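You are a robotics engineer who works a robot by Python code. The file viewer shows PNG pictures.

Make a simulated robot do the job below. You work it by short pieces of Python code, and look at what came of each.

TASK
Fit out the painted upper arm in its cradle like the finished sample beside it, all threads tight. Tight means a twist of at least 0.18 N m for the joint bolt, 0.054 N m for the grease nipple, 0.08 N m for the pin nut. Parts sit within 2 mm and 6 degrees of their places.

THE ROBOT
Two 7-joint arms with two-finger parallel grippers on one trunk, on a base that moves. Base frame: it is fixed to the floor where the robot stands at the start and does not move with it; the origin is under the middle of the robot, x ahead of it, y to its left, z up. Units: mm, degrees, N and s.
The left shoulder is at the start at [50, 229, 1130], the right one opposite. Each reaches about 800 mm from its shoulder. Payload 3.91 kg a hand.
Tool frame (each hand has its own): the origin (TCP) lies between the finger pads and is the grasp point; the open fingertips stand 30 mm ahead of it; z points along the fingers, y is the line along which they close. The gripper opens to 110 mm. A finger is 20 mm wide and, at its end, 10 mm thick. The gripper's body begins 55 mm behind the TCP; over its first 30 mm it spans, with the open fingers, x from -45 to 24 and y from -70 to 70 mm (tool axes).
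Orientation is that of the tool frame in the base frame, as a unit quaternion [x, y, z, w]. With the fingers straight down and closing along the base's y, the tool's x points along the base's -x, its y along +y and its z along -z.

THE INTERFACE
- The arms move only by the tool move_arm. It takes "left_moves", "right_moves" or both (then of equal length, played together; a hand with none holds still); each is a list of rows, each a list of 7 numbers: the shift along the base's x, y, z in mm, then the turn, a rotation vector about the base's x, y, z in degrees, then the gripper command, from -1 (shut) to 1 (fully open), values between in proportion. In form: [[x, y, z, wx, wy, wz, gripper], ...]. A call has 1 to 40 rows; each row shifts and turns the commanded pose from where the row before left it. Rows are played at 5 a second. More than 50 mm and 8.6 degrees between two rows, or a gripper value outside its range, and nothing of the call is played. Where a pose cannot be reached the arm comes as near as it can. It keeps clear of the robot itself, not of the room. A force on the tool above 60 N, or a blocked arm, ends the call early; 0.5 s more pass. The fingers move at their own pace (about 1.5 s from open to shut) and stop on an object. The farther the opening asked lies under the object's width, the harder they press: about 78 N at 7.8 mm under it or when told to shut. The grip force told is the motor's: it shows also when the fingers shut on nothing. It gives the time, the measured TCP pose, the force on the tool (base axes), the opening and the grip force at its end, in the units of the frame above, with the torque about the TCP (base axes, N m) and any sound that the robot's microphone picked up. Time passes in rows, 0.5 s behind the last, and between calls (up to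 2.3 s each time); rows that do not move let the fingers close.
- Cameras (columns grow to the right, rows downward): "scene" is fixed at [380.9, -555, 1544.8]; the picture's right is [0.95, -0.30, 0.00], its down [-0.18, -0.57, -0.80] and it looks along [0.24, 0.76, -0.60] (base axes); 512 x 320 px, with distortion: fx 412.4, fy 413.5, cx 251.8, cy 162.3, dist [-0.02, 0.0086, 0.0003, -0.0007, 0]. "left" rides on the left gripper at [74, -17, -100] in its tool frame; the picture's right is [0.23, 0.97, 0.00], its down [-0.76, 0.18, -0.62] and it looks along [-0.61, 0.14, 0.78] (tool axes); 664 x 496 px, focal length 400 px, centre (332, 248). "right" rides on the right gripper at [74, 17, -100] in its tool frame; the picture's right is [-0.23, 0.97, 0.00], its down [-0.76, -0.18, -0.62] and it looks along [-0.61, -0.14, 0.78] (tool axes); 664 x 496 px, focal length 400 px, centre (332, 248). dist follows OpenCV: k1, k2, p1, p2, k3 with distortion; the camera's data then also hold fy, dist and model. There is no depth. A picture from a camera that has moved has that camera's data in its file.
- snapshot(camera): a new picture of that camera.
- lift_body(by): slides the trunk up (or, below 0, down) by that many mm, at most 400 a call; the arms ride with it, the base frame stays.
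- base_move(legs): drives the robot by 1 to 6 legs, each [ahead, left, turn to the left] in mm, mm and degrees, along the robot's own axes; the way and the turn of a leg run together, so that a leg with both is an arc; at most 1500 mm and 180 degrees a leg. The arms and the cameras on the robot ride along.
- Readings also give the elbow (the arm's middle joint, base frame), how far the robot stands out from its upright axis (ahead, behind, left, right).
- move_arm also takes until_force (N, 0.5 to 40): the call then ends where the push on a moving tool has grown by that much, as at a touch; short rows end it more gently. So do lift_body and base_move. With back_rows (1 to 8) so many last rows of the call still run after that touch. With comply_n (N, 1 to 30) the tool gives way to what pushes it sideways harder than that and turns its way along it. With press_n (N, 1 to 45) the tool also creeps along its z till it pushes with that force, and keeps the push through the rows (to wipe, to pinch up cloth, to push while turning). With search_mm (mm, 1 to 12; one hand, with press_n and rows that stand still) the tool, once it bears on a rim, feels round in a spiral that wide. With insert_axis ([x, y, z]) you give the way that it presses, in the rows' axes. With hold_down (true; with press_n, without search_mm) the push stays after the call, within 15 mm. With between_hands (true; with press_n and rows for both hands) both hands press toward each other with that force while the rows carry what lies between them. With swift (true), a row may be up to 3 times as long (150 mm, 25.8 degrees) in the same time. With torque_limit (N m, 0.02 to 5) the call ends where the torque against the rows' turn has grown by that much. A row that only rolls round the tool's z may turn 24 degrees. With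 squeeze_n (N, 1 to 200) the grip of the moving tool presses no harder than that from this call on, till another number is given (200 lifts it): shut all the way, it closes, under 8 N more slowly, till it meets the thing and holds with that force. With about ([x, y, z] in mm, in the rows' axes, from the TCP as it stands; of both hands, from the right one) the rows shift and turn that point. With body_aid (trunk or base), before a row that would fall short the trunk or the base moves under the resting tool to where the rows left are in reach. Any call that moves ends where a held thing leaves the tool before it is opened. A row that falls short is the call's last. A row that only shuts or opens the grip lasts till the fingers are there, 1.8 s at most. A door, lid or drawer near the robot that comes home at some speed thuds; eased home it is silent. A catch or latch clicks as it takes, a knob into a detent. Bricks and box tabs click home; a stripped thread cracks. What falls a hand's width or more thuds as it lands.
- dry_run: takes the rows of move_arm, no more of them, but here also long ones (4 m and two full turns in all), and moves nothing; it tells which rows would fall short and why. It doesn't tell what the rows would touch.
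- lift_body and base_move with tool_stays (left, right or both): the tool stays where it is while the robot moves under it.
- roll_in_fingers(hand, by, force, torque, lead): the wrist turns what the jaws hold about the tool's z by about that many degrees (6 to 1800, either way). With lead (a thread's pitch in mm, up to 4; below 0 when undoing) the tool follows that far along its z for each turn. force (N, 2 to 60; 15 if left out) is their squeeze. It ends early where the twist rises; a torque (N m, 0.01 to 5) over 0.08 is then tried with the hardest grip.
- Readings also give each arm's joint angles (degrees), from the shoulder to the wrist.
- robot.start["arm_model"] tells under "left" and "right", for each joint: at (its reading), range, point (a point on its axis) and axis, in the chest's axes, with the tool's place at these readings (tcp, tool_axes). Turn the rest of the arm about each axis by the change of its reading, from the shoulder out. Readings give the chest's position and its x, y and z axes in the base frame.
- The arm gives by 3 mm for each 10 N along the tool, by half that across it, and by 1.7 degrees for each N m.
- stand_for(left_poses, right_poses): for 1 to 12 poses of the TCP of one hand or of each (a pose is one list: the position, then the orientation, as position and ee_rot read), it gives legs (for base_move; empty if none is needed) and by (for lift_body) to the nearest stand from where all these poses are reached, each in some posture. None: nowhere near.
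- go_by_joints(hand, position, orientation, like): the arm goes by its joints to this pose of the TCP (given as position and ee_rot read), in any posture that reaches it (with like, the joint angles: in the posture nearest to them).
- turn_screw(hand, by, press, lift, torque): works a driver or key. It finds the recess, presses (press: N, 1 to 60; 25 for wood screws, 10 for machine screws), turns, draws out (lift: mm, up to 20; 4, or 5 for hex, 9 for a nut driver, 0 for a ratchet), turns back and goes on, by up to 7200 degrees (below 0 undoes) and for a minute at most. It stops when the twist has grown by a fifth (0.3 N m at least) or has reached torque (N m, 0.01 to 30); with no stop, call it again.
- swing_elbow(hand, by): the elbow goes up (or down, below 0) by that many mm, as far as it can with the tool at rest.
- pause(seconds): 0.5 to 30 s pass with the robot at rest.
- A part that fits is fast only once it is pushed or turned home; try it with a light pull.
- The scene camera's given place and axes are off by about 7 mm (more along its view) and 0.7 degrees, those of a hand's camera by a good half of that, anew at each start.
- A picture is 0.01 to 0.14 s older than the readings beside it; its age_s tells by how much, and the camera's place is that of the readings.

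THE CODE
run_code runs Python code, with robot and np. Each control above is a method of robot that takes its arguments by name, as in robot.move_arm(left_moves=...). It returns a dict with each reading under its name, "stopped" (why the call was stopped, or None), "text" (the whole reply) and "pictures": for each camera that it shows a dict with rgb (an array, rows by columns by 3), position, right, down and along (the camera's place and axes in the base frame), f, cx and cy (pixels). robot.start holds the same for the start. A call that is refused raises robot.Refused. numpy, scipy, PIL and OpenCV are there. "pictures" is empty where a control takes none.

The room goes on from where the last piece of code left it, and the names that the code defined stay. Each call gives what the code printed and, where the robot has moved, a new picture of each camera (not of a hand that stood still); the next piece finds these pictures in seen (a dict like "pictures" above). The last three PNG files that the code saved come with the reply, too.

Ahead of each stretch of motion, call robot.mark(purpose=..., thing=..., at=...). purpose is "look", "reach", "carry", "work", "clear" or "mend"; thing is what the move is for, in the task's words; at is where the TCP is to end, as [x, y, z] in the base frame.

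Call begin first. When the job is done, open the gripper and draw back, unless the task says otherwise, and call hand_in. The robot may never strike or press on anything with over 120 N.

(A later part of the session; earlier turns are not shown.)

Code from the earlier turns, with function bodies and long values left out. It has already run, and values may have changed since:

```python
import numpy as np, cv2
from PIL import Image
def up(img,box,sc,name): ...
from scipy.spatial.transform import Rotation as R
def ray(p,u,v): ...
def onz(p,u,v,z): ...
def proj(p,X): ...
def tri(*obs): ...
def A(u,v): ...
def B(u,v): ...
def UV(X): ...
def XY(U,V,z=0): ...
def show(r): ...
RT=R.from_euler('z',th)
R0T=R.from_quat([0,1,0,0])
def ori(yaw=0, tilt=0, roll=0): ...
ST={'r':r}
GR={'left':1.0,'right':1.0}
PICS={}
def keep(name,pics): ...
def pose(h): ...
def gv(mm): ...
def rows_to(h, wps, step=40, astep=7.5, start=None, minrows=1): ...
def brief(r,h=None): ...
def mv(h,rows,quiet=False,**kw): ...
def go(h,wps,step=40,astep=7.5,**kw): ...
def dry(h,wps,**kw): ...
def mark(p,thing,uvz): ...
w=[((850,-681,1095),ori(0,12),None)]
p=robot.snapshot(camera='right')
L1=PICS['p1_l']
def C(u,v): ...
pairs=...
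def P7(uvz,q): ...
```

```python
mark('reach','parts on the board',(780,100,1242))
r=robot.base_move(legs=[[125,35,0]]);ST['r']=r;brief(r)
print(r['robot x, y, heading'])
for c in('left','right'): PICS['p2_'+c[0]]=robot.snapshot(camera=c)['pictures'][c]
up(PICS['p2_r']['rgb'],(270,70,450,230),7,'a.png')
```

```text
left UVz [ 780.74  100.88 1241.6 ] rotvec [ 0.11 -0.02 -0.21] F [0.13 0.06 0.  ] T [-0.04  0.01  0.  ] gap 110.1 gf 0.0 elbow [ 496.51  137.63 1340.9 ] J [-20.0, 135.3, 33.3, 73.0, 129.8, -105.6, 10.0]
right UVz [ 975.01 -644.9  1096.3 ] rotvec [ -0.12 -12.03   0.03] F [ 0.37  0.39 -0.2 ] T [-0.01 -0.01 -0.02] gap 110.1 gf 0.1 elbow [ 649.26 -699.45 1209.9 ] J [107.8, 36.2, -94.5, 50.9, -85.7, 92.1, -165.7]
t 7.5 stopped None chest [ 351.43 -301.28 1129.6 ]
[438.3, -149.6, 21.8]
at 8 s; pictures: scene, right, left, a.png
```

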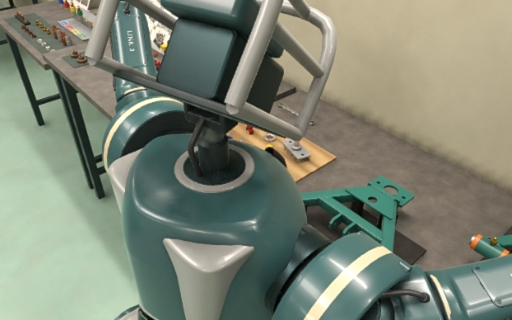

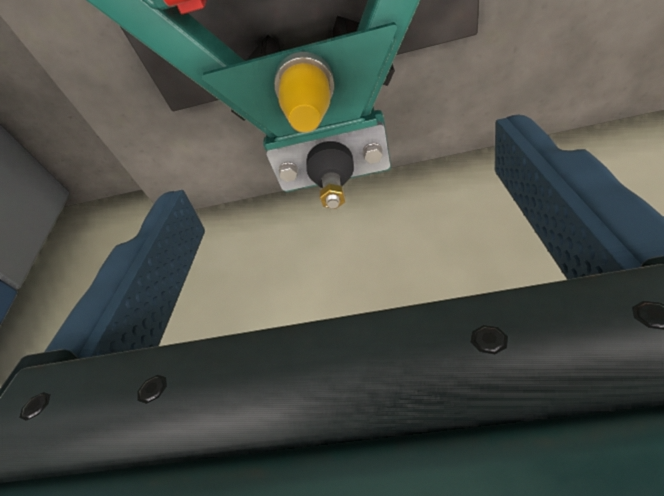

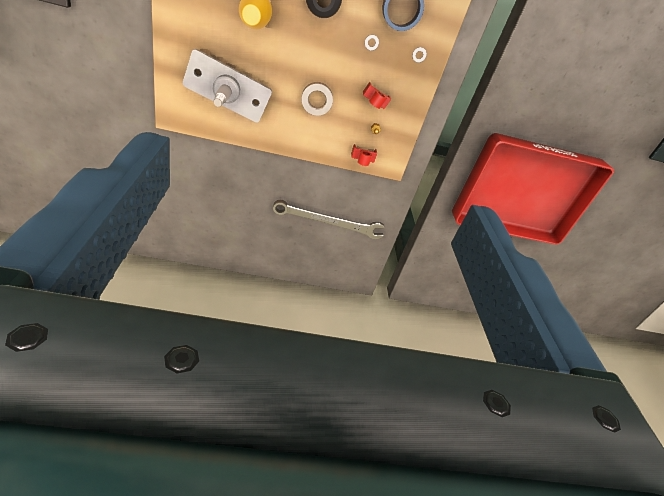

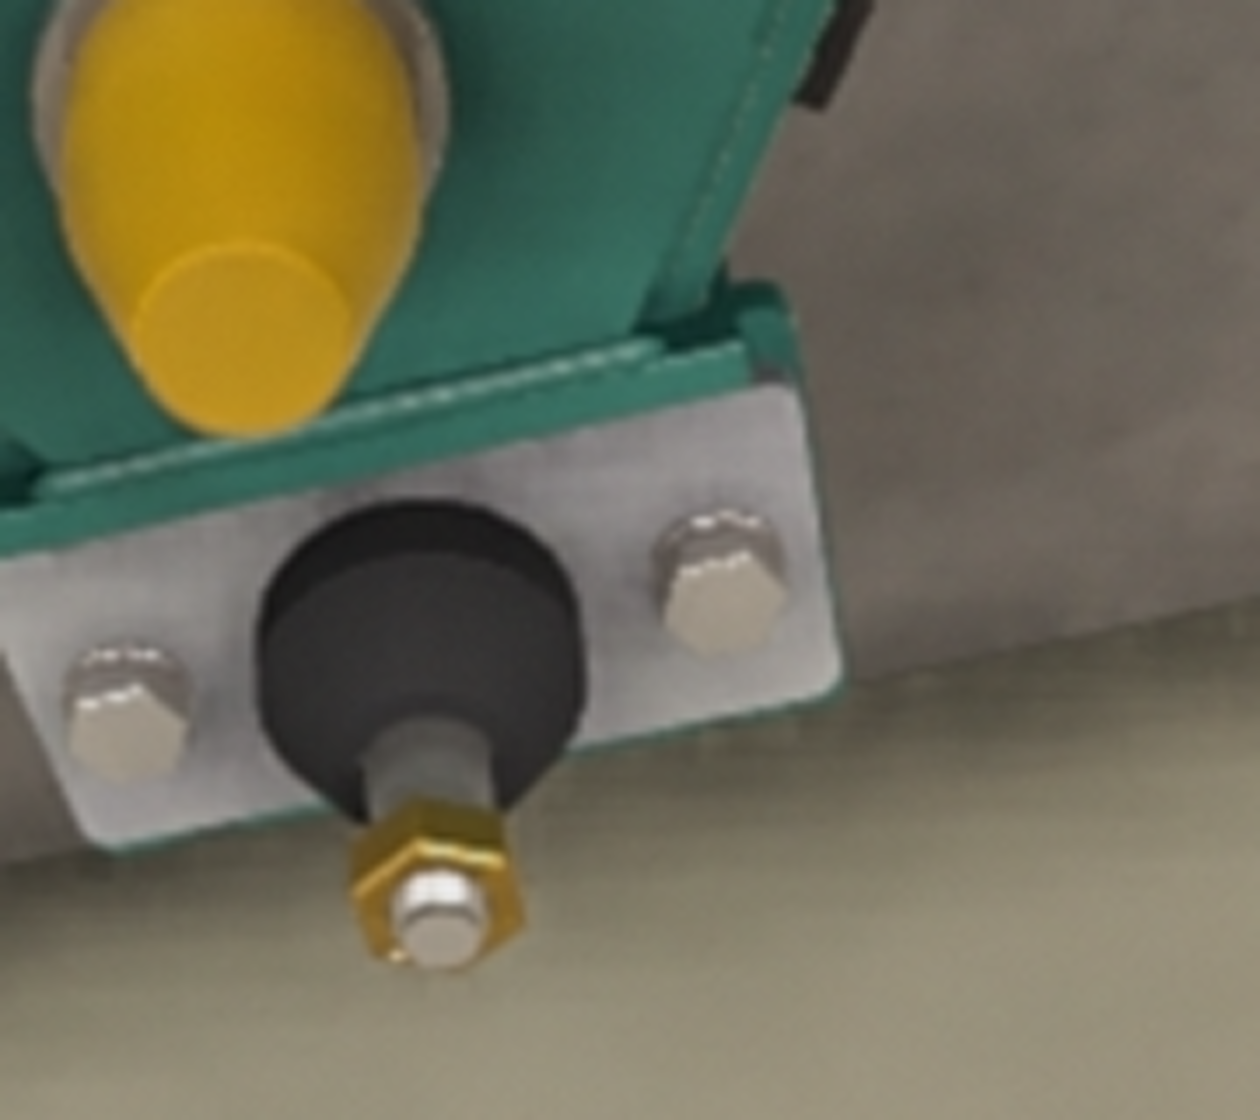

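```python
print(PICS['p2_l'].keys())
def camtool(p,pos,q):
    Rc=np.array([p['right'],p['down'],p['along']]).T
    return q.inv().apply(np.array(p['position'])-pos), q.inv().as_matrix()@Rc
NOM={}
for h in('left','right'):
    pos,q=pose(h);t,M=camtool(PICS['p2_'+h[0]],pos,q);print(h,t,'\n',np.round(M.T,4).tolist())
    NOM[h]=(t,M)
    p=PICS['p2_'+h[0]]
    im=cv2.resize(p['rgb'],None,fx=2,fy=2,interpolation=cv2.INTER_CUBIC)
    for sy in(-1,1):
        for z in (30,0,-20):
          for x in(-10,10):
            for y in(55,65):
                u,v=proj(p,pos+q.apply([x,sy*y,z]))[0]
                cv2.circle(im,(int(u*2+.5),int(v*2+.5)),3,(255,0,0) if z==30 else (255,255,0),-1)
    Image.fromarray(im).save(h+'.png')
S1=PICS['s1'];S2=PICS['p2_r']
def a1(u,v): return (S1,325+(u+.5)/9-.5,175+(v+.5)/9-.5)
def a2(u,v): return (S2,270+(u+.5)/7-.5,70+(v+.5)/7-.5)
for n,a,b in[('boltR',(298,738),(127,736)),('boltL',(909,632),(723,606)),('pin',(665,1003),(440,935)),('nut',(655,918),(428,848)),('yel',(584,581),(241,339)),('lipL',(970,462),(748,378)),('flL',(1010,680),(843,693)),('flR',(235,818),(100,850))]:
    X,e=tri(a1(*a),a2(*b));print(n,UV(X),e)
```

```text
dict_keys(['position', 'right', 'down', 'along', 'f', 'cx', 'cy', 'age_s', 'rgb'])
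left [  73.6   -17.   -100.36] 
 [[0.2283, 0.9736, 0.0016], [-0.7619, 0.1797, -0.6224], [-0.6063, 0.1409, 0.7828]]
right [ 73.27  17.03 -99.48] 
 [[-0.2263, 0.974, -0.0014], [-0.7619, -0.1779, -0.6228], [-0.6068, -0.1397, 0.7824]]
boltR [1084.01 -697.03  922.26] [1.35, 1.35]
boltL [1083.15 -627.11  923.06] [0.97, 0.97]
pin [1081.99 -661.48  967.43] [1.25, 1.25]
nut [1075.77 -660.96  960.86] [1.32, 1.32]
yel [1008.6  -662.    969.84] [1.28, 1.28]
lipL [1052.4  -620.24  926.5 ] [1.18, 1.18]
flL [1106.03 -614.84  914.81] [1.09, 1.09]
flR [1106.3  -707.96  915.01] [1.16, 1.16]
at 8 s; pictures: left.png, right.png
```

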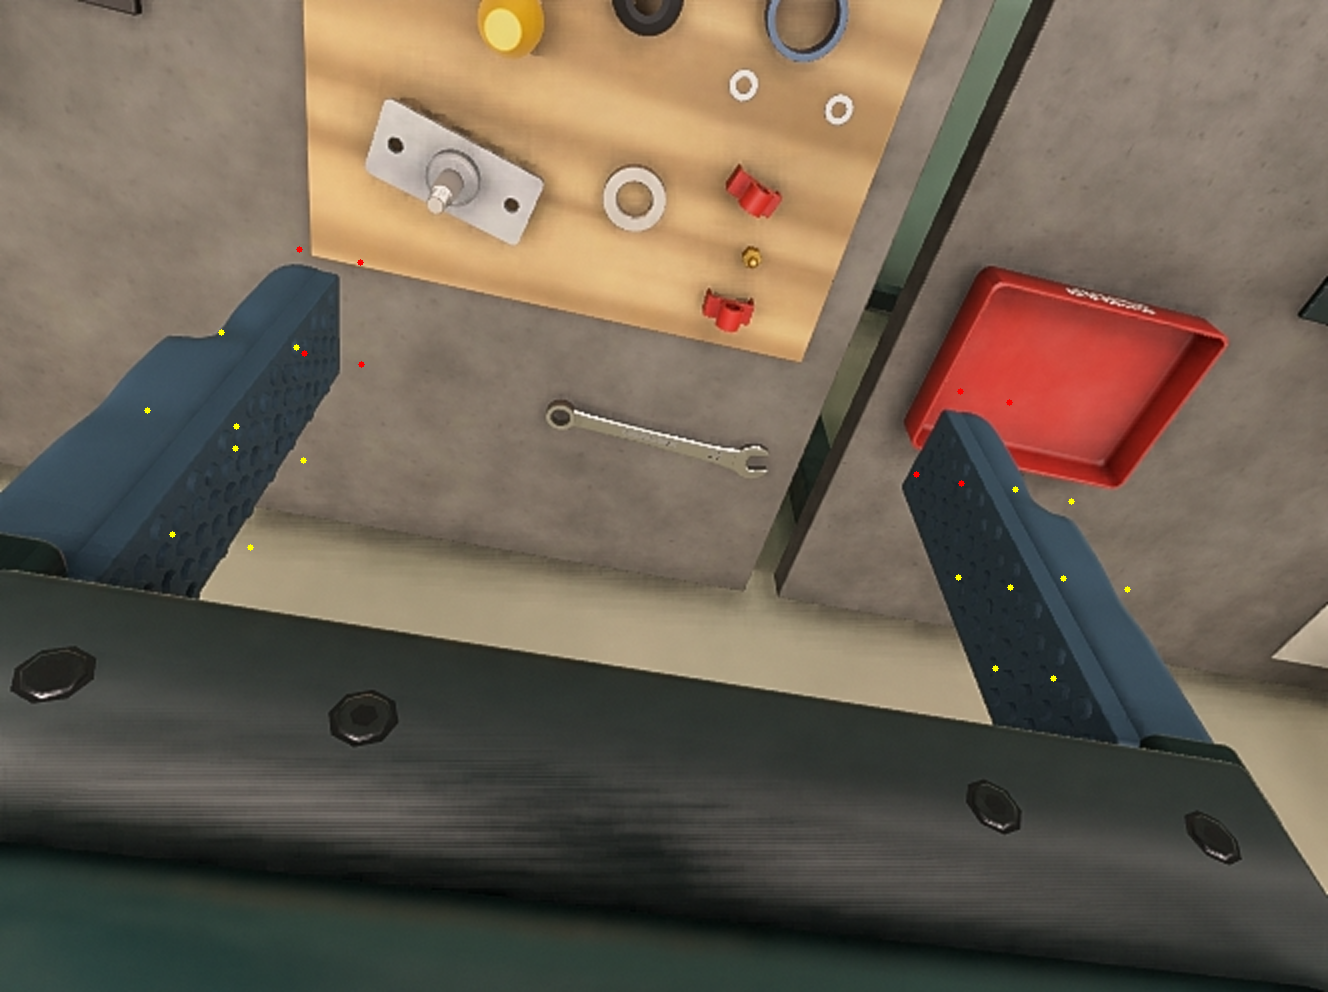

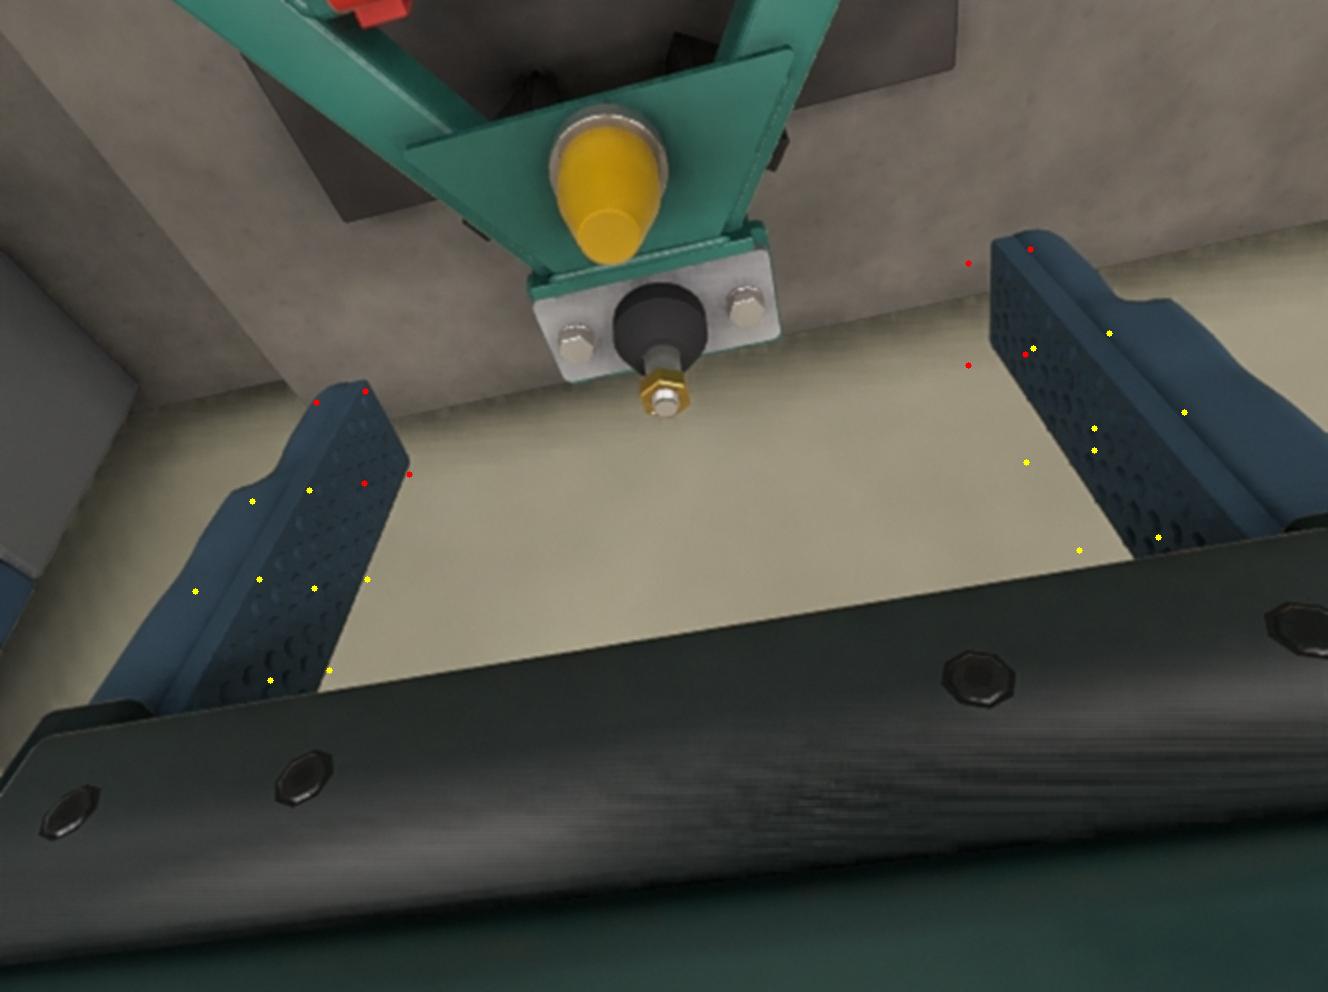

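```python
from scipy.optimize import least_squares
from scipy.ndimage import map_coordinates, gaussian_filter
def nominal(h):
    sg=1 if h=='left' else -1
    a=np.array([-0.6071,0.1408*sg,0.7820]);a/=np.linalg.norm(a)
    rr=np.array([0.2262*sg,0.9741,0]);rr-=a*(rr@a);rr/=np.linalg.norm(rr)
    return np.array([73.5,-17.2*sg,-100.]),np.array([rr,np.cross(a,rr),a]).T
NOM={h:nominal(h) for h in('left','right')}
CAL={'left':np.zeros(6),'right':np.zeros(6)}
RTm=RT.as_matrix()
def toolpose(p,h):
    t,M=NOM[h];Rc=np.array([p['right'],p['down'],p['along']]).T
    Q=R.from_matrix(RTm.T@Rc@M.T).as_matrix()
    return RTm.T@np.array(p['position'])-Q@t,Q      # in table axes
def mount(h,c=None):
    c=CAL[h] if c is None else c;t,M=NOM[h]
    return t+c[:3],R.from_rotvec(c[3:],degrees=True).as_matrix()@M
def hof(name): return 'right' if name.endswith('_r') else 'left'
DV={}
def cam(name,c=None,dv=None):
    p=PICS[name];h=hof(name);P,Q=toolpose(p,h);t,M=mount(h,c)
    dv=DV.get(name) if dv is None else dv
    if dv is not None: P=P+dv[:3];Q=R.from_rotvec(dv[3:],degrees=True).as_matrix()@Q
    Rc=Q@M
    return dict(position=P+Q@t,right=Rc[:,0],down=Rc[:,1],along=Rc[:,2],f=p['f'],cx=p['cx'],cy=p['cy'],rgb=p['rgb'],P=P,Q=Q)
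def tcam(h,c=None,name=None):
    t,M=mount(h,c)
    return dict(position=t,right=M[:,0],down=M[:,1],along=M[:,2],f=400.2,cx=332.,cy=248.,rgb=PICS[name]['rgb'] if name else None)
def samp(c,X):
    uv=proj(c,X.reshape(-1,3));im=c['rgb'].astype(np.float32)
    return np.stack([map_coordinates(im[...,k],[uv[:,1],uv[:,0]],order=3,mode='nearest') for k in range(3)],-1).reshape(X.shape[:-1]+(3,))
def fitcirc(c,ctr,rad,w=1.5,ang=(0,360),ax=((1,0,0),(0,1,0)),fixr=False,sign=0,it=3):
    ctr=np.array(ctr,float);e1,e2=np.array(ax[0],float),np.array(ax[1],float)
    a=np.radians(np.linspace(ang[0],ang[1],72,endpoint=False))
    for k in range(it):
        rs=rad+np.linspace(-w,w,31)
        D=np.cos(a)[:,None]*e1+np.sin(a)[:,None]*e2
        I=samp(c,ctr+rs[None,:,None]*D[:,None,:])
        G=np.gradient(gaussian_filter(I,(0.7,1.5,0),mode='nearest'),axis=1)
        g=np.linalg.norm(G,axis=2) if sign==0 else sign*G.sum(2)
        j=np.argmax(g[:,1:-1],1)+1;rr=rs[j]
        x,y=rr*np.cos(a),rr*np.sin(a)
        f=lambda q:np.hypot(x-q[0],y-q[1])-(rad if fixr else q[2])
        o=least_squares(f,[0,0,rad],loss='cauchy',f_scale=0.2)
        ctr=ctr+o.x[0]*e1+o.x[1]*e2;rad=rad if fixr else o.x[2]
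    return ctr,rad,float(np.median(abs(o.fun)))
def ortho(c,U0,V0,z,half=30,sc=12,name=None,grid=5,marks=()):
    hu,hv=(half,half) if np.isscalar(half) else half
    us=U0+hu-(np.arange(int(2*hu*sc))+.5)/sc;vs=V0+hv-(np.arange(int(2*hv*sc))+.5)/sc
    X=np.stack(list(np.meshgrid(us,vs,indexing='ij'))+[np.full((len(us),len(vs)),z)],-1)
    uv=proj(c,X.reshape(-1,3)).reshape(len(us),len(vs),2).astype(np.float32)
    im=cv2.remap(c['rgb'],uv[...,0],uv[...,1],cv2.INTER_CUBIC)
    ov=im.copy()
    for u in np.arange(np.ceil((U0-hu)/grid)*grid,U0+hu,grid):
        y=int((U0+hu-u)*sc);cv2.line(ov,(0,y),(im.shape[1],y),(0,255,255),1);cv2.putText(im,'%g'%u,(2,y-2),0,0.45,(255,255,0),1);cv2.putText(ov,'%g'%u,(2,y-2),0,0.45,(255,255,0),1)
    for v in np.arange(np.ceil((V0-hv)/grid)*grid,V0+hv,grid):
        x=int((V0+hv-v)*sc);cv2.line(ov,(x,0),(x,im.shape[0]),(0,255,255),1);cv2.putText(im,'%g'%v,(x+2,12),0,0.45,(255,255,0),1);cv2.putText(ov,'%g'%v,(x+2,12),0,0.45,(255,255,0),1)
    im=cv2.addWeighted(im,0.75,ov,0.25,0)
    for m in marks:
        cv2.circle(im,(int((V0+hv-m[1])*sc*16),int((U0+hu-m[0])*sc*16)),int(m[2]*sc*16),(255,0,255),1,cv2.LINE_AA,4)
    if name: Image.fromarray(im).save(name)
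    return im
def crop(name,u,v,half=20,sc=12,pts=(),lines=()):
    hx,hy=(half,half) if np.isscalar(half) else half
    x0,y0=int(round(u))-hx,int(round(v))-hy
    M=np.array([[1/sc,0,x0],[0,1/sc,y0]])
    im=cv2.warpAffine(PICS[name]['rgb'],M,(2*hx*sc,2*hy*sc),flags=cv2.INTER_CUBIC|cv2.WARP_INVERSE_MAP)
    stp=5 if sc>=8 else (10 if sc>=4 else 20)
    for x in range(-(-x0//stp)*stp,x0+2*hx,stp): cv2.line(im,((x-x0)*sc,0),((x-x0)*sc,8),(255,255,0),1);cv2.putText(im,str(x),((x-x0)*sc+2,18),0,0.4,(255,255,0),1)
    for y in range(-(-y0//stp)*stp,y0+2*hy,stp): cv2.line(im,(0,(y-y0)*sc),(8,(y-y0)*sc),(255,255,0),1);cv2.putText(im,str(y),(10,(y-y0)*sc+4),0,0.4,(255,255,0),1)
    for p_ in pts: cv2.circle(im,(int((p_[0]-x0)*sc*16),int((p_[1]-y0)*sc*16)),32,(255,0,255),-1,cv2.LINE_AA,4)
    for l in lines: cv2.polylines(im,[((np.array(l)-[x0,y0])*sc*16).astype(np.int32)],False,(255,0,255),1,cv2.LINE_AA,4)
    return im
def save(name,ims,cols=None):
    if isinstance(ims,list):
        cols=cols or len(ims);H=max(i.shape[0] for i in ims);W=max(i.shape[1] for i in ims)
        out=np.zeros((H*-(-len(ims)//cols),W*cols,3),np.uint8)
        for k,i in enumerate(ims): out[k//cols*H:k//cols*H+i.shape[0],k%cols*W:k%cols*W+i.shape[1]]=i
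        ims=out
    Image.fromarray(ims).save(name)
PICS['s1_r']=PICS['s1']
for n in('p0_l','p1_l','p2_l','p0_r','p1_r','s1_r','p2_r'):
    c=cam(n);print(n,c['P'],R.from_matrix(c['Q']@R0T.inv().as_matrix()).as_rotvec(degrees=True))
save('a.png',[crop('p2_l',165,160,35,8),crop('p2_l',465,225,35,8),crop('p2_r',192,210,35,8),crop('p2_r',500,145,35,8)],2)
```

```text
p0_l [ 548.05  214.07 1241.55] [ -0.01  -0.04 -21.94]
p1_l [ 655.92   65.97 1241.84] [-0.02  0.04 -0.14]
p2_l [ 780.52  101.08 1241.88] [ 0.02  0.02 -0.08]
p0_r [ 398.12 -122.34 1160.95] [  0.07   0.01 -22.  ]
p1_r [ 641.09 -303.05 1160.82] [-0.    0.06 -0.2 ]
s1_r [ 851.43 -678.93 1095.84] [  0.12 -12.01  -0.14]
p2_r [ 975.32 -644.95 1095.79] [ -0.03 -12.01   0.03]
at 8 s; pictures: a.png
```

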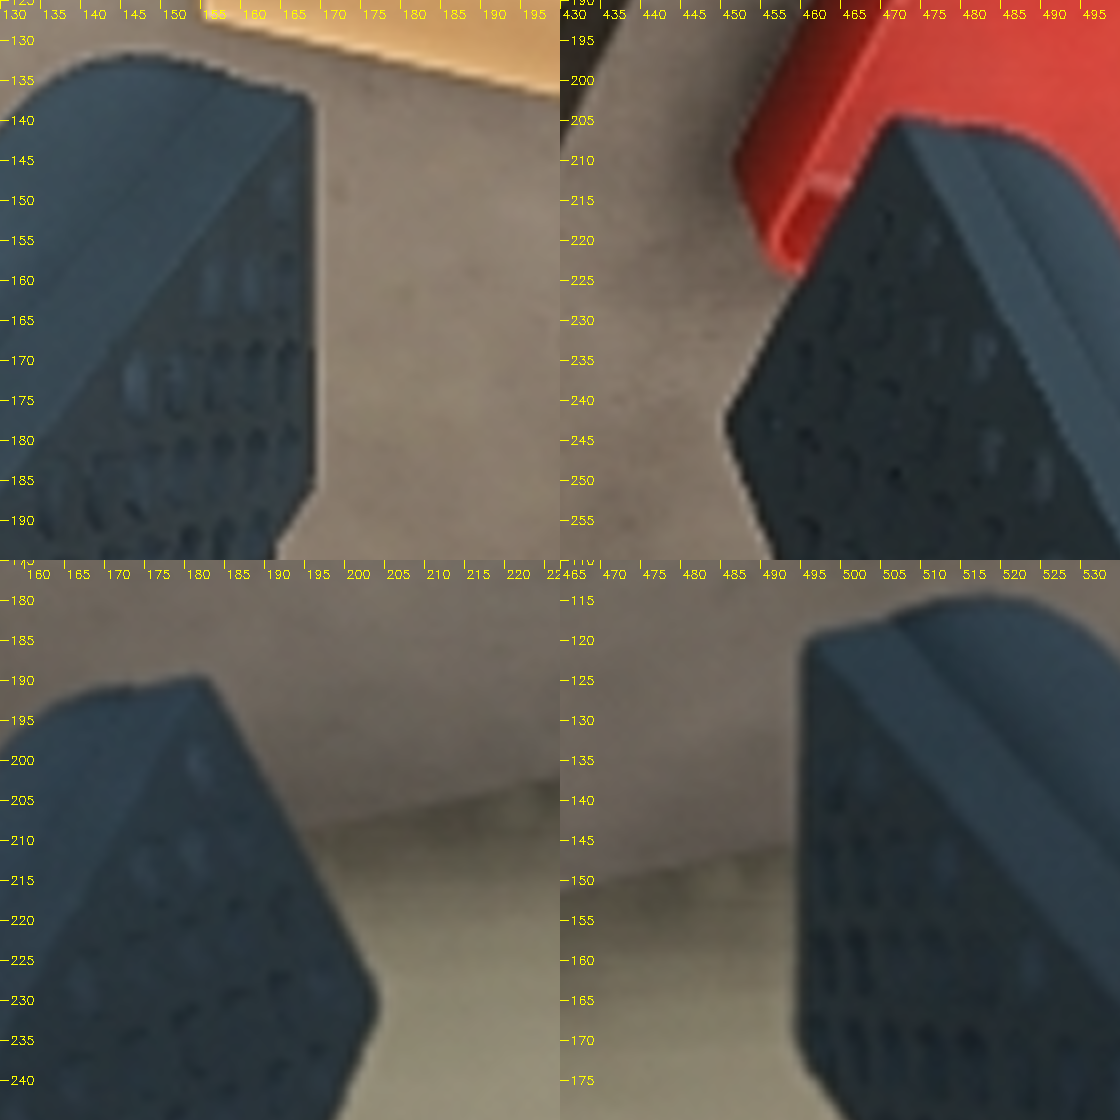

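```python
OBS=[]  # (pic, feature, u, v, sigma)
FOB={'left':[((10,-55,30),169.0,136.8),((-10,-55,30),169.3,186.0),((10,55,30),471.3,204.2),((-10,55,30),450.2,243.0)],
     'right':[((10,-55,30),182.6,189.3),((-10,-55,30),204.6,230.3),((10,55,30),495.3,119.5),((-10,55,30),494.2,170.3)]}
def addobs(pic,f,u,v,sg=0.3):
    global OBS
    OBS=[o for o in OBS if not(o[0]==pic and o[1]==f)]+[(pic,f,float(u),float(v),sg)]
def circobs(pic,f,u,v,z,rad,sg=0.25,**kw):
    c=cam(pic);X,rr,e=fitcirc(c,onz(c,u,v,z),rad,**kw);uv=proj(c,X)[0];addobs(pic,f,*uv,sg)
    print(pic,f,X,round(rr,2),round(e,2),uv-[u,v]);return X
cf={'w1':(852,6.2),'w2':(852,6.2),'W':(857,16),'jh1':(873,3.5),'jh2':(873,3.5),'yel':(903,8)}
b_={'w1':(961,727),'w2':(1113,708),'W':(880,904),'jh1':(534,962),'jh2':(712,976),'yel':(593,842)}
c_={'w1':(715,601),'w2':(877,636),'W':(529,770),'jh1':(124,700),'jh2':(319,789),'yel':(314,564)}
d_={'w1':(371.5,42.3),'w2':(419,54.5),'W':(317,99.5),'jh1':(197.5,72.5),'jh2':(255.5,102.3),'yel':(251.3,14.3)}
for f,(z,rad) in cf.items():
    circobs('p0_l',f,*B(*b_[f])[1:],z,rad);circobs('p1_l',f,*C(*c_[f])[1:],z,rad);circobs('p2_l',f,*d_[f],z,rad)
save('a.png',[crop('p0_l',193,303,10,16),crop('p1_l',183,213,10,16),crop('p2_l',156,127,10,16),crop('p0_l',379,283,10,16),crop('p1_l',395,253,10,16),crop('p2_l',400,180,10,16),crop('p0_l',298,325,10,16),crop('p1_l',289,274,10,16),crop('p2_l',280,208,10,16)],3)
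```

```text
p0_l w1 [786.12 144.03 852.  ] 6.35 0.21 [ 0.01 -0.44]
p1_l w1 [789.75 144.98 852.  ] 6.09 0.31 [-0.14 -1.52]
p2_l w1 [792.74 148.71 852.  ] 7.74 0.08 [-0.11 -0.11]
p0_l w2 [785.9 199.3 852. ] 6.26 0.36 [-0.39 -0.76]
p1_l w2 [791.53 201.76 852.  ] 7.46 0.12 [ 0.12 -0.07]
p2_l w2 [792.66 204.73 852.  ] 7.69 0.09 [ 0.05 -0.11]
p0_l W [859.4   98.64 857.  ] 15.77 0.52 [ 0.52 -0.52]
p1_l W [865.6   99.14 857.  ] 18.76 0.12 [-0.15  0.55]
p2_l W [866.28 102.09 857.  ] 18.67 0.11 [-0.23  0.03]
p0_l jh1 [855.63 -38.8  873.  ] 4.0 0.1 [-0.1   0.07]
p1_l jh1 [859.88 -37.09 873.  ] 4.06 0.11 [-0.15  0.38]
p2_l jh1 [861.51 -33.79 873.  ] 4.15 0.09 [-0.27 -0.29]
p0_l jh2 [874.2   28.11 873.  ] 3.91 0.1 [0.08 0.37]
p1_l jh2 [878.62  29.38 873.  ] 4.14 0.11 [-0.1  -0.02]
p2_l jh2 [880.15  32.51 873.  ] 4.2 0.1 [-0.26 -0.02]
p0_l yel [781.55  17.62 903.  ] 9.13 0.11 [-0.17  0.27]
p1_l yel [785.2   19.67 903.  ] 8.8 0.02 [-0.01  0.25]
p2_l yel [786.61  22.82 903.  ] 8.76 0.01 [-0.32  0.19]
at 8 s; pictures: a.png
```

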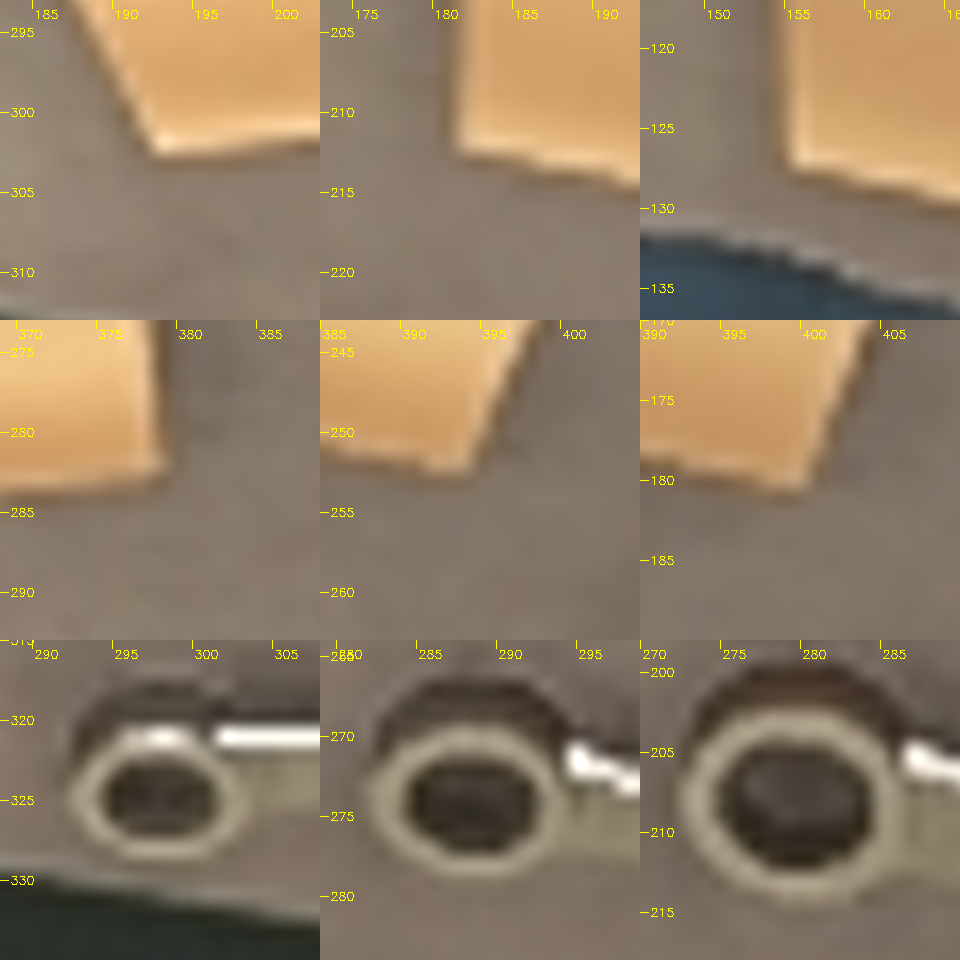

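```python
cf['w1']=cf['w2']=(852,7.5);cf['W']=(857,18.6)
for f in('w1','w2','W'):
    z,rad=cf[f]
    circobs('p0_l',f,*B(*b_[f])[1:],z,rad,w=1.2,sg=.4);circobs('p1_l',f,*C(*c_[f])[1:],z,rad,w=1.2);circobs('p2_l',f,*d_[f],z,rad,w=1.2)
for pic,f,u,v in[('p0_l','c2',192.4,302.9),('p1_l','c2',181.2,212.6),('p2_l','c2',155.1,127.5),('p0_l','c3',379.3,282.7),('p1_l','c3',394.5,252.9),('p2_l','c3',400.4,180.8),('p0_l','wr',297.8,325.0),('p1_l','wr',288.3,274.2),('p2_l','wr',279.7,208.3)]: addobs(pic,f,u,v,.35)
for n in('cubeA','nut','bolt2','boot','ring'):
    b,c=pairs[n];addobs('p0_l',n,*B(*b)[1:],.5);addobs('p1_l',n,*C(*c)[1:],.5)
for n,a,b in[('boltR',(298,738),(127,736)),('boltL',(909,632),(723,606)),('pin',(665,1003),(440,935)),('nut',(655,918),(428,848)),('yel',(584,581),(241,339)),('lipL',(970,462),(748,378))]:
    addobs('s1_r','S'+n,*a1(*a)[1:],.4);addobs('p2_r','S'+n,*a2(*b)[1:],.4)
FE={};PRI={}
def BA(verbose=True,sp=0.45,sr=0.07):
    global DV
    cnt={}
    for o in OBS: cnt[o[1]]=cnt.get(o[1],0)+1
    obs=[o for o in OBS if cnt[o[1]]>1]
    fs=sorted({o[1] for o in obs});ps=sorted({o[0] for o in obs})
    X0=[tri(*[(cam(o[0]),o[2],o[3]) for o in obs if o[1]==f])[0] for f in fs]
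    x0=np.concatenate([CAL['left'],CAL['right'],[10,30],np.zeros(6*len(ps)),np.ravel(X0)])
    byp={p:[o for o in obs if o[0]==p] for p in ps}
    idx={p:[fs.index(o[1]) for o in byp[p]] for p in ps}
    arr={p:np.array([o[2:] for o in byp[p]]) for p in ps}
    def res(x):
        c={'left':x[:6],'right':x[6:12]};hw,tz=x[12:14];dv=x[14:14+6*len(ps)].reshape(-1,6);X=x[14+6*len(ps):].reshape(-1,3)
        out=[]
        for i,p in enumerate(ps):
            out.append(((proj(cam(p,c[hof(p)],dv[i]),X[idx[p]])-arr[p][:,:2])/arr[p][:,2:]).ravel())
        for h in c:
            Pn=np.array([[np.sign(o[0][0])*hw,o[0][1],tz] for o in FOB[h]])
            out.append(((proj(tcam(h,c[h]),Pn)-np.array([o[1:] for o in FOB[h]]))/0.5).ravel())
            out.append(c[h]/[3,3,3,.5,.5,.5])
        out.append((dv/[sp,sp,sp,sr,sr,sr]).ravel());out.append([(hw-10)/.3,(tz-30)/.3])
        for f,(k,val,sg) in PRI.items():
            if f in fs: out.append([(X[fs.index(f),k]-val)/sg])
        return np.concatenate(out)
    o=least_squares(res,x0,loss='soft_l1',f_scale=2);x=o.x
    cov=np.linalg.inv(o.jac.T@o.jac);sd=np.sqrt(np.diag(cov))
    CAL['left'],CAL['right']=x[:6].copy(),x[6:12].copy()
    DV={p:x[14+6*i:20+6*i].copy() for i,p in enumerate(ps)}
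    n0=14+6*len(ps)
    for i,f in enumerate(fs): FE[f]=x[n0+3*i:n0+3*i+3].copy()
    print('L',x[:6],sd[:6]);print('R',x[6:12],sd[6:12]);print('finger',x[12:14],'rms',np.sqrt(np.mean(o.fun**2)))
    if verbose:
        for p in ps: print(p,DV[p])
        for i,f in enumerate(fs): print(f,FE[f],sd[n0+3*i:n0+3*i+3],cnt[f])
    for o_ in obs:
        e=proj(cam(o_[0]),FE[o_[1]])[0]-o_[2:4]
        if np.linalg.norm(e)>2.5*o_[4]: print('  big',o_[:2],e)
    for h in FOB: print(h,'finger res',(proj(tcam(h),[[np.sign(q[0][0])*x[12],q[0][1],x[13]] for q in FOB[h]])-np.array([q[1:] for q in FOB[h]])).ravel())
BA()
```

```text
p0_l w1 [787.31 143.87 852.  ] 7.23 0.15 [0.06 0.25]
p1_l w1 [791.65 145.68 852.  ] 7.57 0.15 [-0.03 -0.08]
p2_l w1 [792.73 148.71 852.  ] 7.74 0.08 [-0.11 -0.12]
p0_l w2 [787.24 199.52 852.  ] 7.11 0.16 [-0.12 -0.01]
p1_l w2 [791.53 201.76 852.  ] 7.47 0.16 [ 0.12 -0.07]
p2_l w2 [792.66 204.72 852.  ] 7.69 0.08 [ 0.04 -0.11]
p0_l W [862.32  96.52 857.  ] 18.9 0.31 [-0.39  1.05]
p1_l W [865.75  99.18 857.  ] 18.82 0.24 [-0.15  0.65]
p2_l W [866.28 102.1  857.  ] 18.68 0.09 [-0.23  0.03]
L [ 0.67  1.53  1.66 -0.17  0.51 -0.89] [0.52 0.77 0.5  0.24 0.23 0.14]
R [-3.65 -1.96  3.75  0.03 -0.61  0.56] [0.97 1.03 0.64 0.33 0.43 0.18]
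finger [ 9.5  29.95] rms 0.39264566019786623
p0_l [-0.04  0.11  0.01  0.03 -0.01  0.01]
p1_l [ 0.18  0.09  0.05  0.02 -0.02  0.  ]
p2_l [-0.14 -0.21 -0.06 -0.05  0.02 -0.01]
p2_r [-0.08  0.29 -0.14  0.02  0.01  0.  ]
s1_r [ 0.08 -0.29  0.14 -0.01 -0.01 -0.02]
SboltL [1088.01 -631.36  925.33] [2.71 1.28 3.94] 2
SboltR [1089.55 -701.    923.11] [2.48 1.6  3.6 ] 2
SlipL [1057.64 -624.3   928.42] [2.17 1.15 3.5 ] 2
Snut [1080.71 -665.    962.04] [2.62 1.21 3.45] 2
Spin [1086.83 -665.57  968.61] [2.79 1.21 3.49] 2
Syel [1014.01 -665.39  970.13] [1.52 0.91 2.53] 2
W [861.85 107.16 850.25] [1.55 1.81 2.89] 3
bolt2 [732.31  13.85 864.68] [1.69 1.78 3.2 ] 2
boot [757.6   91.15 865.26] [1.73 1.67 3.08] 2
c2 [948.18 -85.68 841.72] [2.09 2.69 3.91] 3
c3 [944.95 244.85 843.82] [2.02 1.9  3.34] 3
cubeA [672.47  13.18 845.28] [1.64 1.76 3.07] 2
jh1 [860.8  -30.9  861.44] [1.51 2.08 2.92] 3
jh2 [878.74  36.88 861.46] [1.52 1.93 2.89] 3
nut [692.05  27.13 848.23] [1.64 1.74 3.06] 2
ring [746.09 174.04 856.35] [1.72 1.61 3.05] 2
w1 [787.34 153.23 843.98] [1.47 1.67 2.52] 3
w2 [786.21 209.66 844.75] [1.49 1.64 2.56] 3
wr [1028.19   88.59  845.57] [2.55 2.2  3.98] 3
yel [783.69  25.62 894.53] [1.29 1.61 2.2 ] 3
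left finger res [ 0.1   0.22 -0.09 -0.21  0.01 -0.11 -0.    0.1 ]
right finger res [-0.19  0.06  0.34 -0.09 -0.21 -0.25  0.11  0.31]
at 8 s; pictures: none, as the robot has not moved
```

```python
c0=cam('p0_l')
for n,b in {'B1':(300,345),'B2':(500,315),'B3':(795,270),'B4':(1000,235),'SA':(740,472),'SB':(1025,432)}.items(): print(n,onz(c0,*B(*b)[1:],868))
c1=cam('p1_r')
for n,u,v,z in[('eyeR',180.5,96.5,930),('eyeL',499,13,930),('gus',366,209,925),('jh',377,255,912),('h1',348,262,912),('h2',408,249,912)]: print(n,onz(c1,u,v,z))
def frame(x,z):
    z=np.array(z,float);z/=np.linalg.norm(z);x=np.array(x,float);x-=z*(x@z);x/=np.linalg.norm(x)
    return RT*R.from_matrix(np.array([x,np.cross(z,x),z]).T)
a=np.radians(15)
QOBS=frame([0,0,1],[-0.2*np.cos(a),0.98*np.cos(a),-np.sin(a)])
wr=[((840,-550,1060),QOBS,None)]
dry('right',wr)
dry('left',[((625,45,1000),ori(-90),gv(60)),((625,45,890),None,None),((625,45,960),None,None),((640,-140,940),None,None),((640,-140,1000),None,None),((640,-480,1000),None,None),((640,-480,935),None,None)],step=400,astep=90)
```

```text
B1 [611.21 -14.16 868.  ]
B2 [610.99  47.62 868.  ]
B3 [610.48 136.37 868.  ]
B4 [609.11 196.55 868.  ]
SA [668.59 104.74 868.  ]
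SB [668.22 194.92 868.  ]
eyeR [ 647.72 -431.36  930.  ]
eyeL [ 648.48 -183.23  930.  ]
gus [ 793.3  -306.89  925.  ]
jh [ 865.89 -307.19  912.  ]
h1 [ 868.25 -341.17  912.  ]
h2 [ 865.56 -272.17  912.  ]
every row is in reach
every row is in reach
at 8 s; pictures: scene
```

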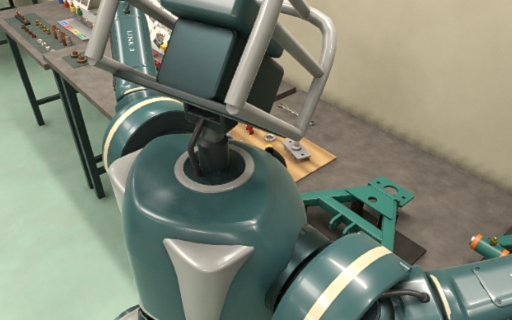

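```python
def both(wl,wr,n=None):
    nl=len(rows_to('left',wl));nr=len(rows_to('right',wr));n=max(nl,nr)
    rl=rows_to('left',wl,minrows=n);rr=rows_to('right',wr,minrows=n)
    r=robot.move_arm(left_moves=rl,right_moves=rr);ST['r']=r;GR['left']=rl[-1][6];GR['right']=rr[-1][6];brief(r);return r
def snap(n,hs='l'):
    for h in hs:
        c={'l':'left','r':'right','s':'scene'}[h]
        PICS[n+'_'+h]=robot.snapshot(camera=c)['pictures'][c]
        if h!='s':
            P,Q=toolpose(PICS[n+'_'+h],c);print(n,h,'pic pose',P,R.from_matrix(Q@R0T.inv().as_matrix()).as_rotvec(degrees=True))
mark('reach','bush',(612,60,990))
r=both([((612,62,990),ori(-90),gv(60))],wr)
snap('p3','lr')
save('a.png',cv2.resize(PICS['p3_l']['rgb'],None,fx=2,fy=2,interpolation=cv2.INTER_CUBIC))
save('b.png',cv2.resize(PICS['p3_r']['rgb'],None,fx=2,fy=2,interpolation=cv2.INTER_CUBIC))
```

```text
left UVz [610.1   61.32 989.9 ] rotvec [  0.17   0.23 -89.98] F [-0.3   0.34 -0.6 ] T [ 0.03 -0.    0.  ] gap 59.7 gf 0.1 elbow [ 395.35  225.2  1048.6 ] J [-17.5, 73.3, 38.2, 138.7, 94.0, -115.2, -48.3]
right UVz [ 840.65 -551.15 1059.6 ] rotvec [ 50.96  62.57 -66.63] F [ 0.3  -0.34  0.6 ] T [-0.03 -0.02  0.01] gap 110.1 gf 0.0 elbow [ 581.5  -784.13 1101.6 ] J [79.9, 57.5, -77.9, 72.1, -21.2, 88.0, -87.3]
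t 11.0 stopped None chest [ 351.57 -301.45 1129.6 ]
  > left joints allow a turn about the tool's z of: [120.0, -220.0]
  > right joints allow a turn about the tool's z of: [280.0, -90.0]
p3 l pic pose [611.74  61.14 988.8 ] [  0.12   0.12 -89.99]
p3 r pic pose [ 840.68 -549.75 1059.75] [ 50.88  62.55 -66.73]
at 11 s; pictures: scene, right, left, a.png, b.png
```

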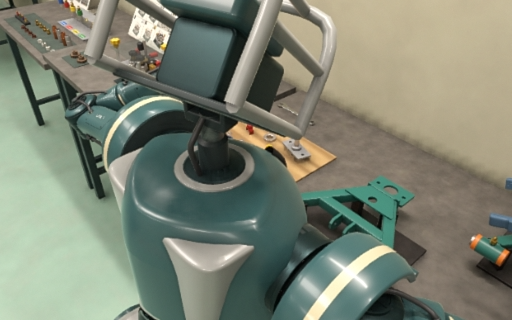

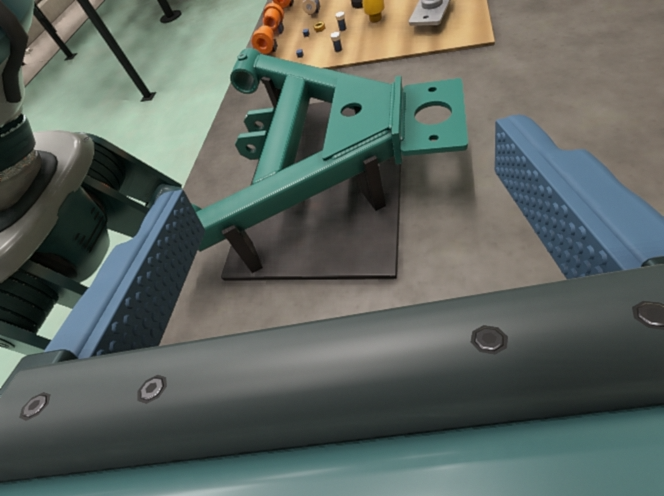

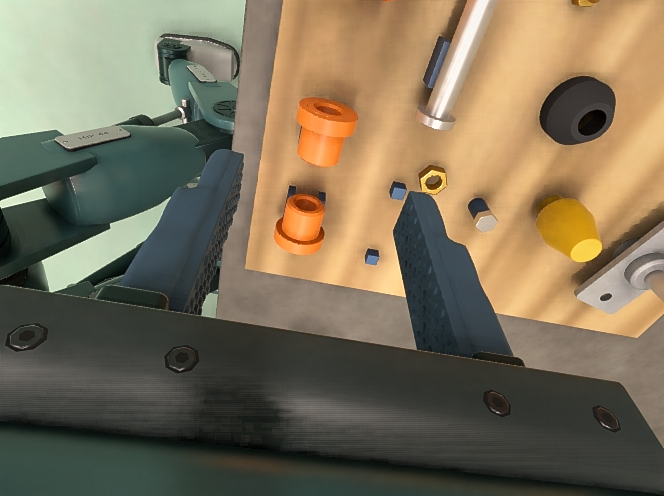

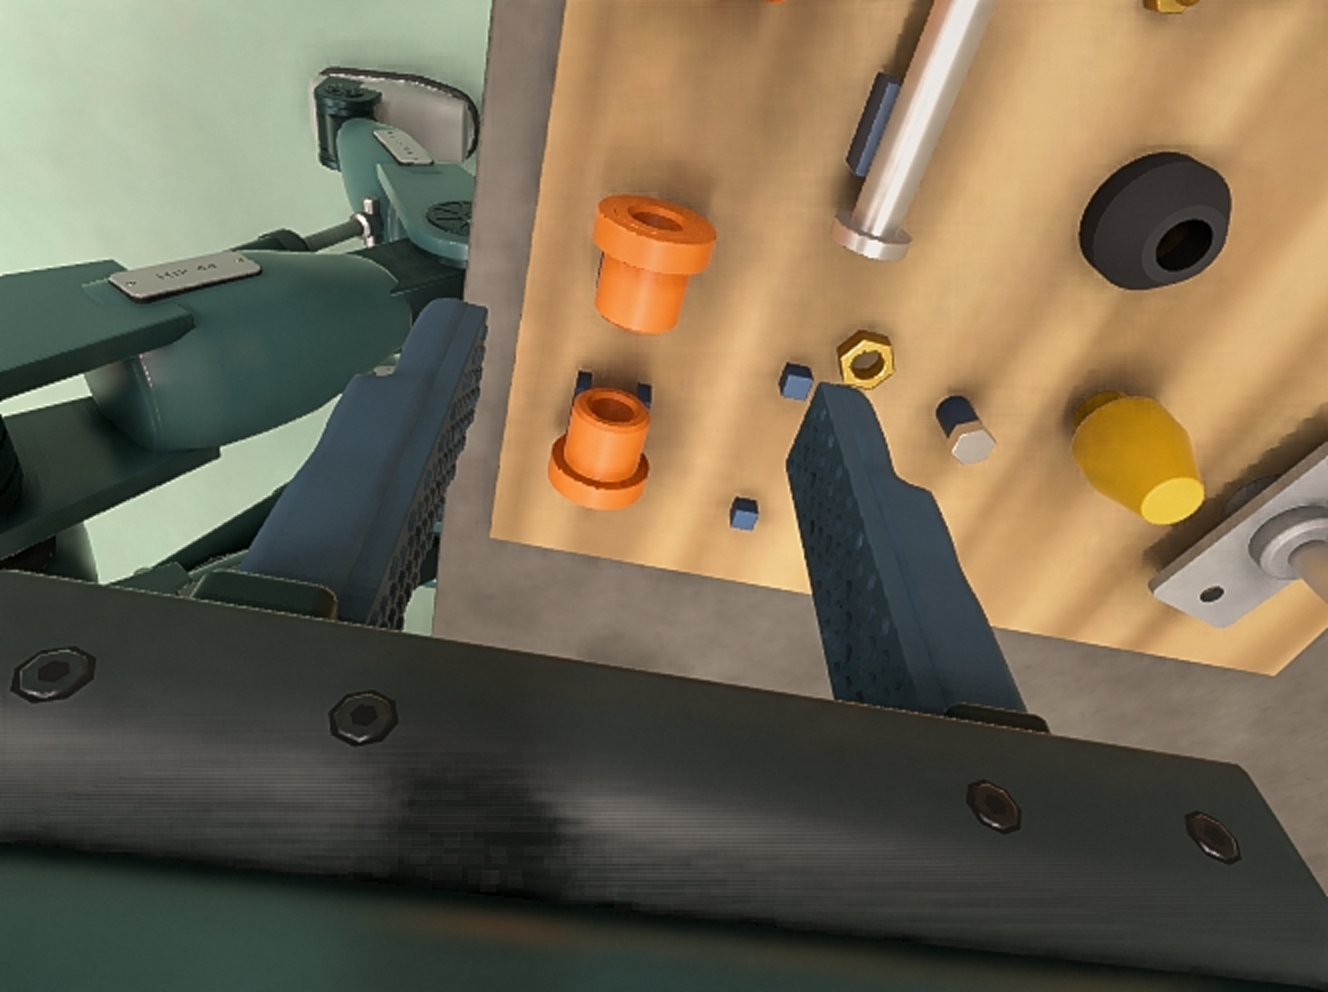

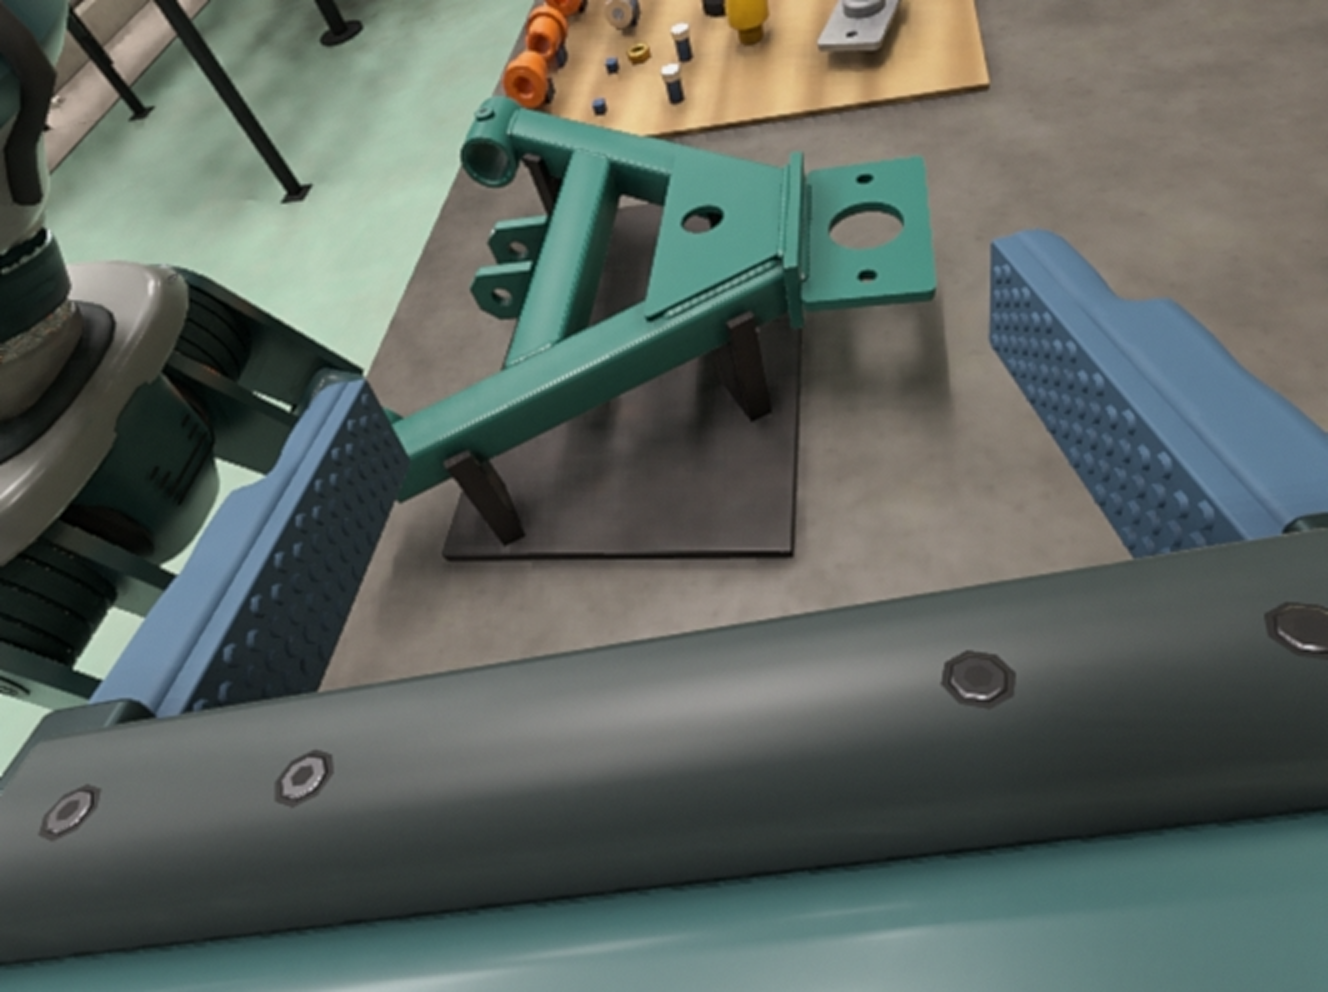

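```python
for h in('left','right'): print(h,toolpose(seen[h],h)[0],seen[h]['age_s'])
print(robot.snapshot(camera='left')['text'])
c=cam('p3_l');cr=cam('p3_r')
def pj(pic,f): return proj(cam(pic),FE[f])[0]
save('a.png',[crop('p3_l',*pj('p3_l',f),20,8,pts=[pj('p3_l',f)]) for f in('cubeA','nut','bolt2','boot','yel','jh1','c2')]+[crop('p3_l',246,269,20,8),crop('p3_l',230,170,20,8),crop('p3_l',405,210,20,8),crop('p0_l',85,90,20,8),crop('p3_l',225,195,20,8)],4)
save('b.png',[crop('p3_r',432,113,40,6),crop('p3_r',351,109,40,6),crop('p3_r',245,70,40,6),crop('p1_r',377,255,40,6),crop('p1_r',366,209,40,6),crop('p1_r',495,30,40,6)],3)
```

```text
left [611.74  61.14 988.8 ] 0.028
right [ 840.68 -549.75 1059.75] 0.032
taken
at 11 s; pictures: a.png, b.png
```

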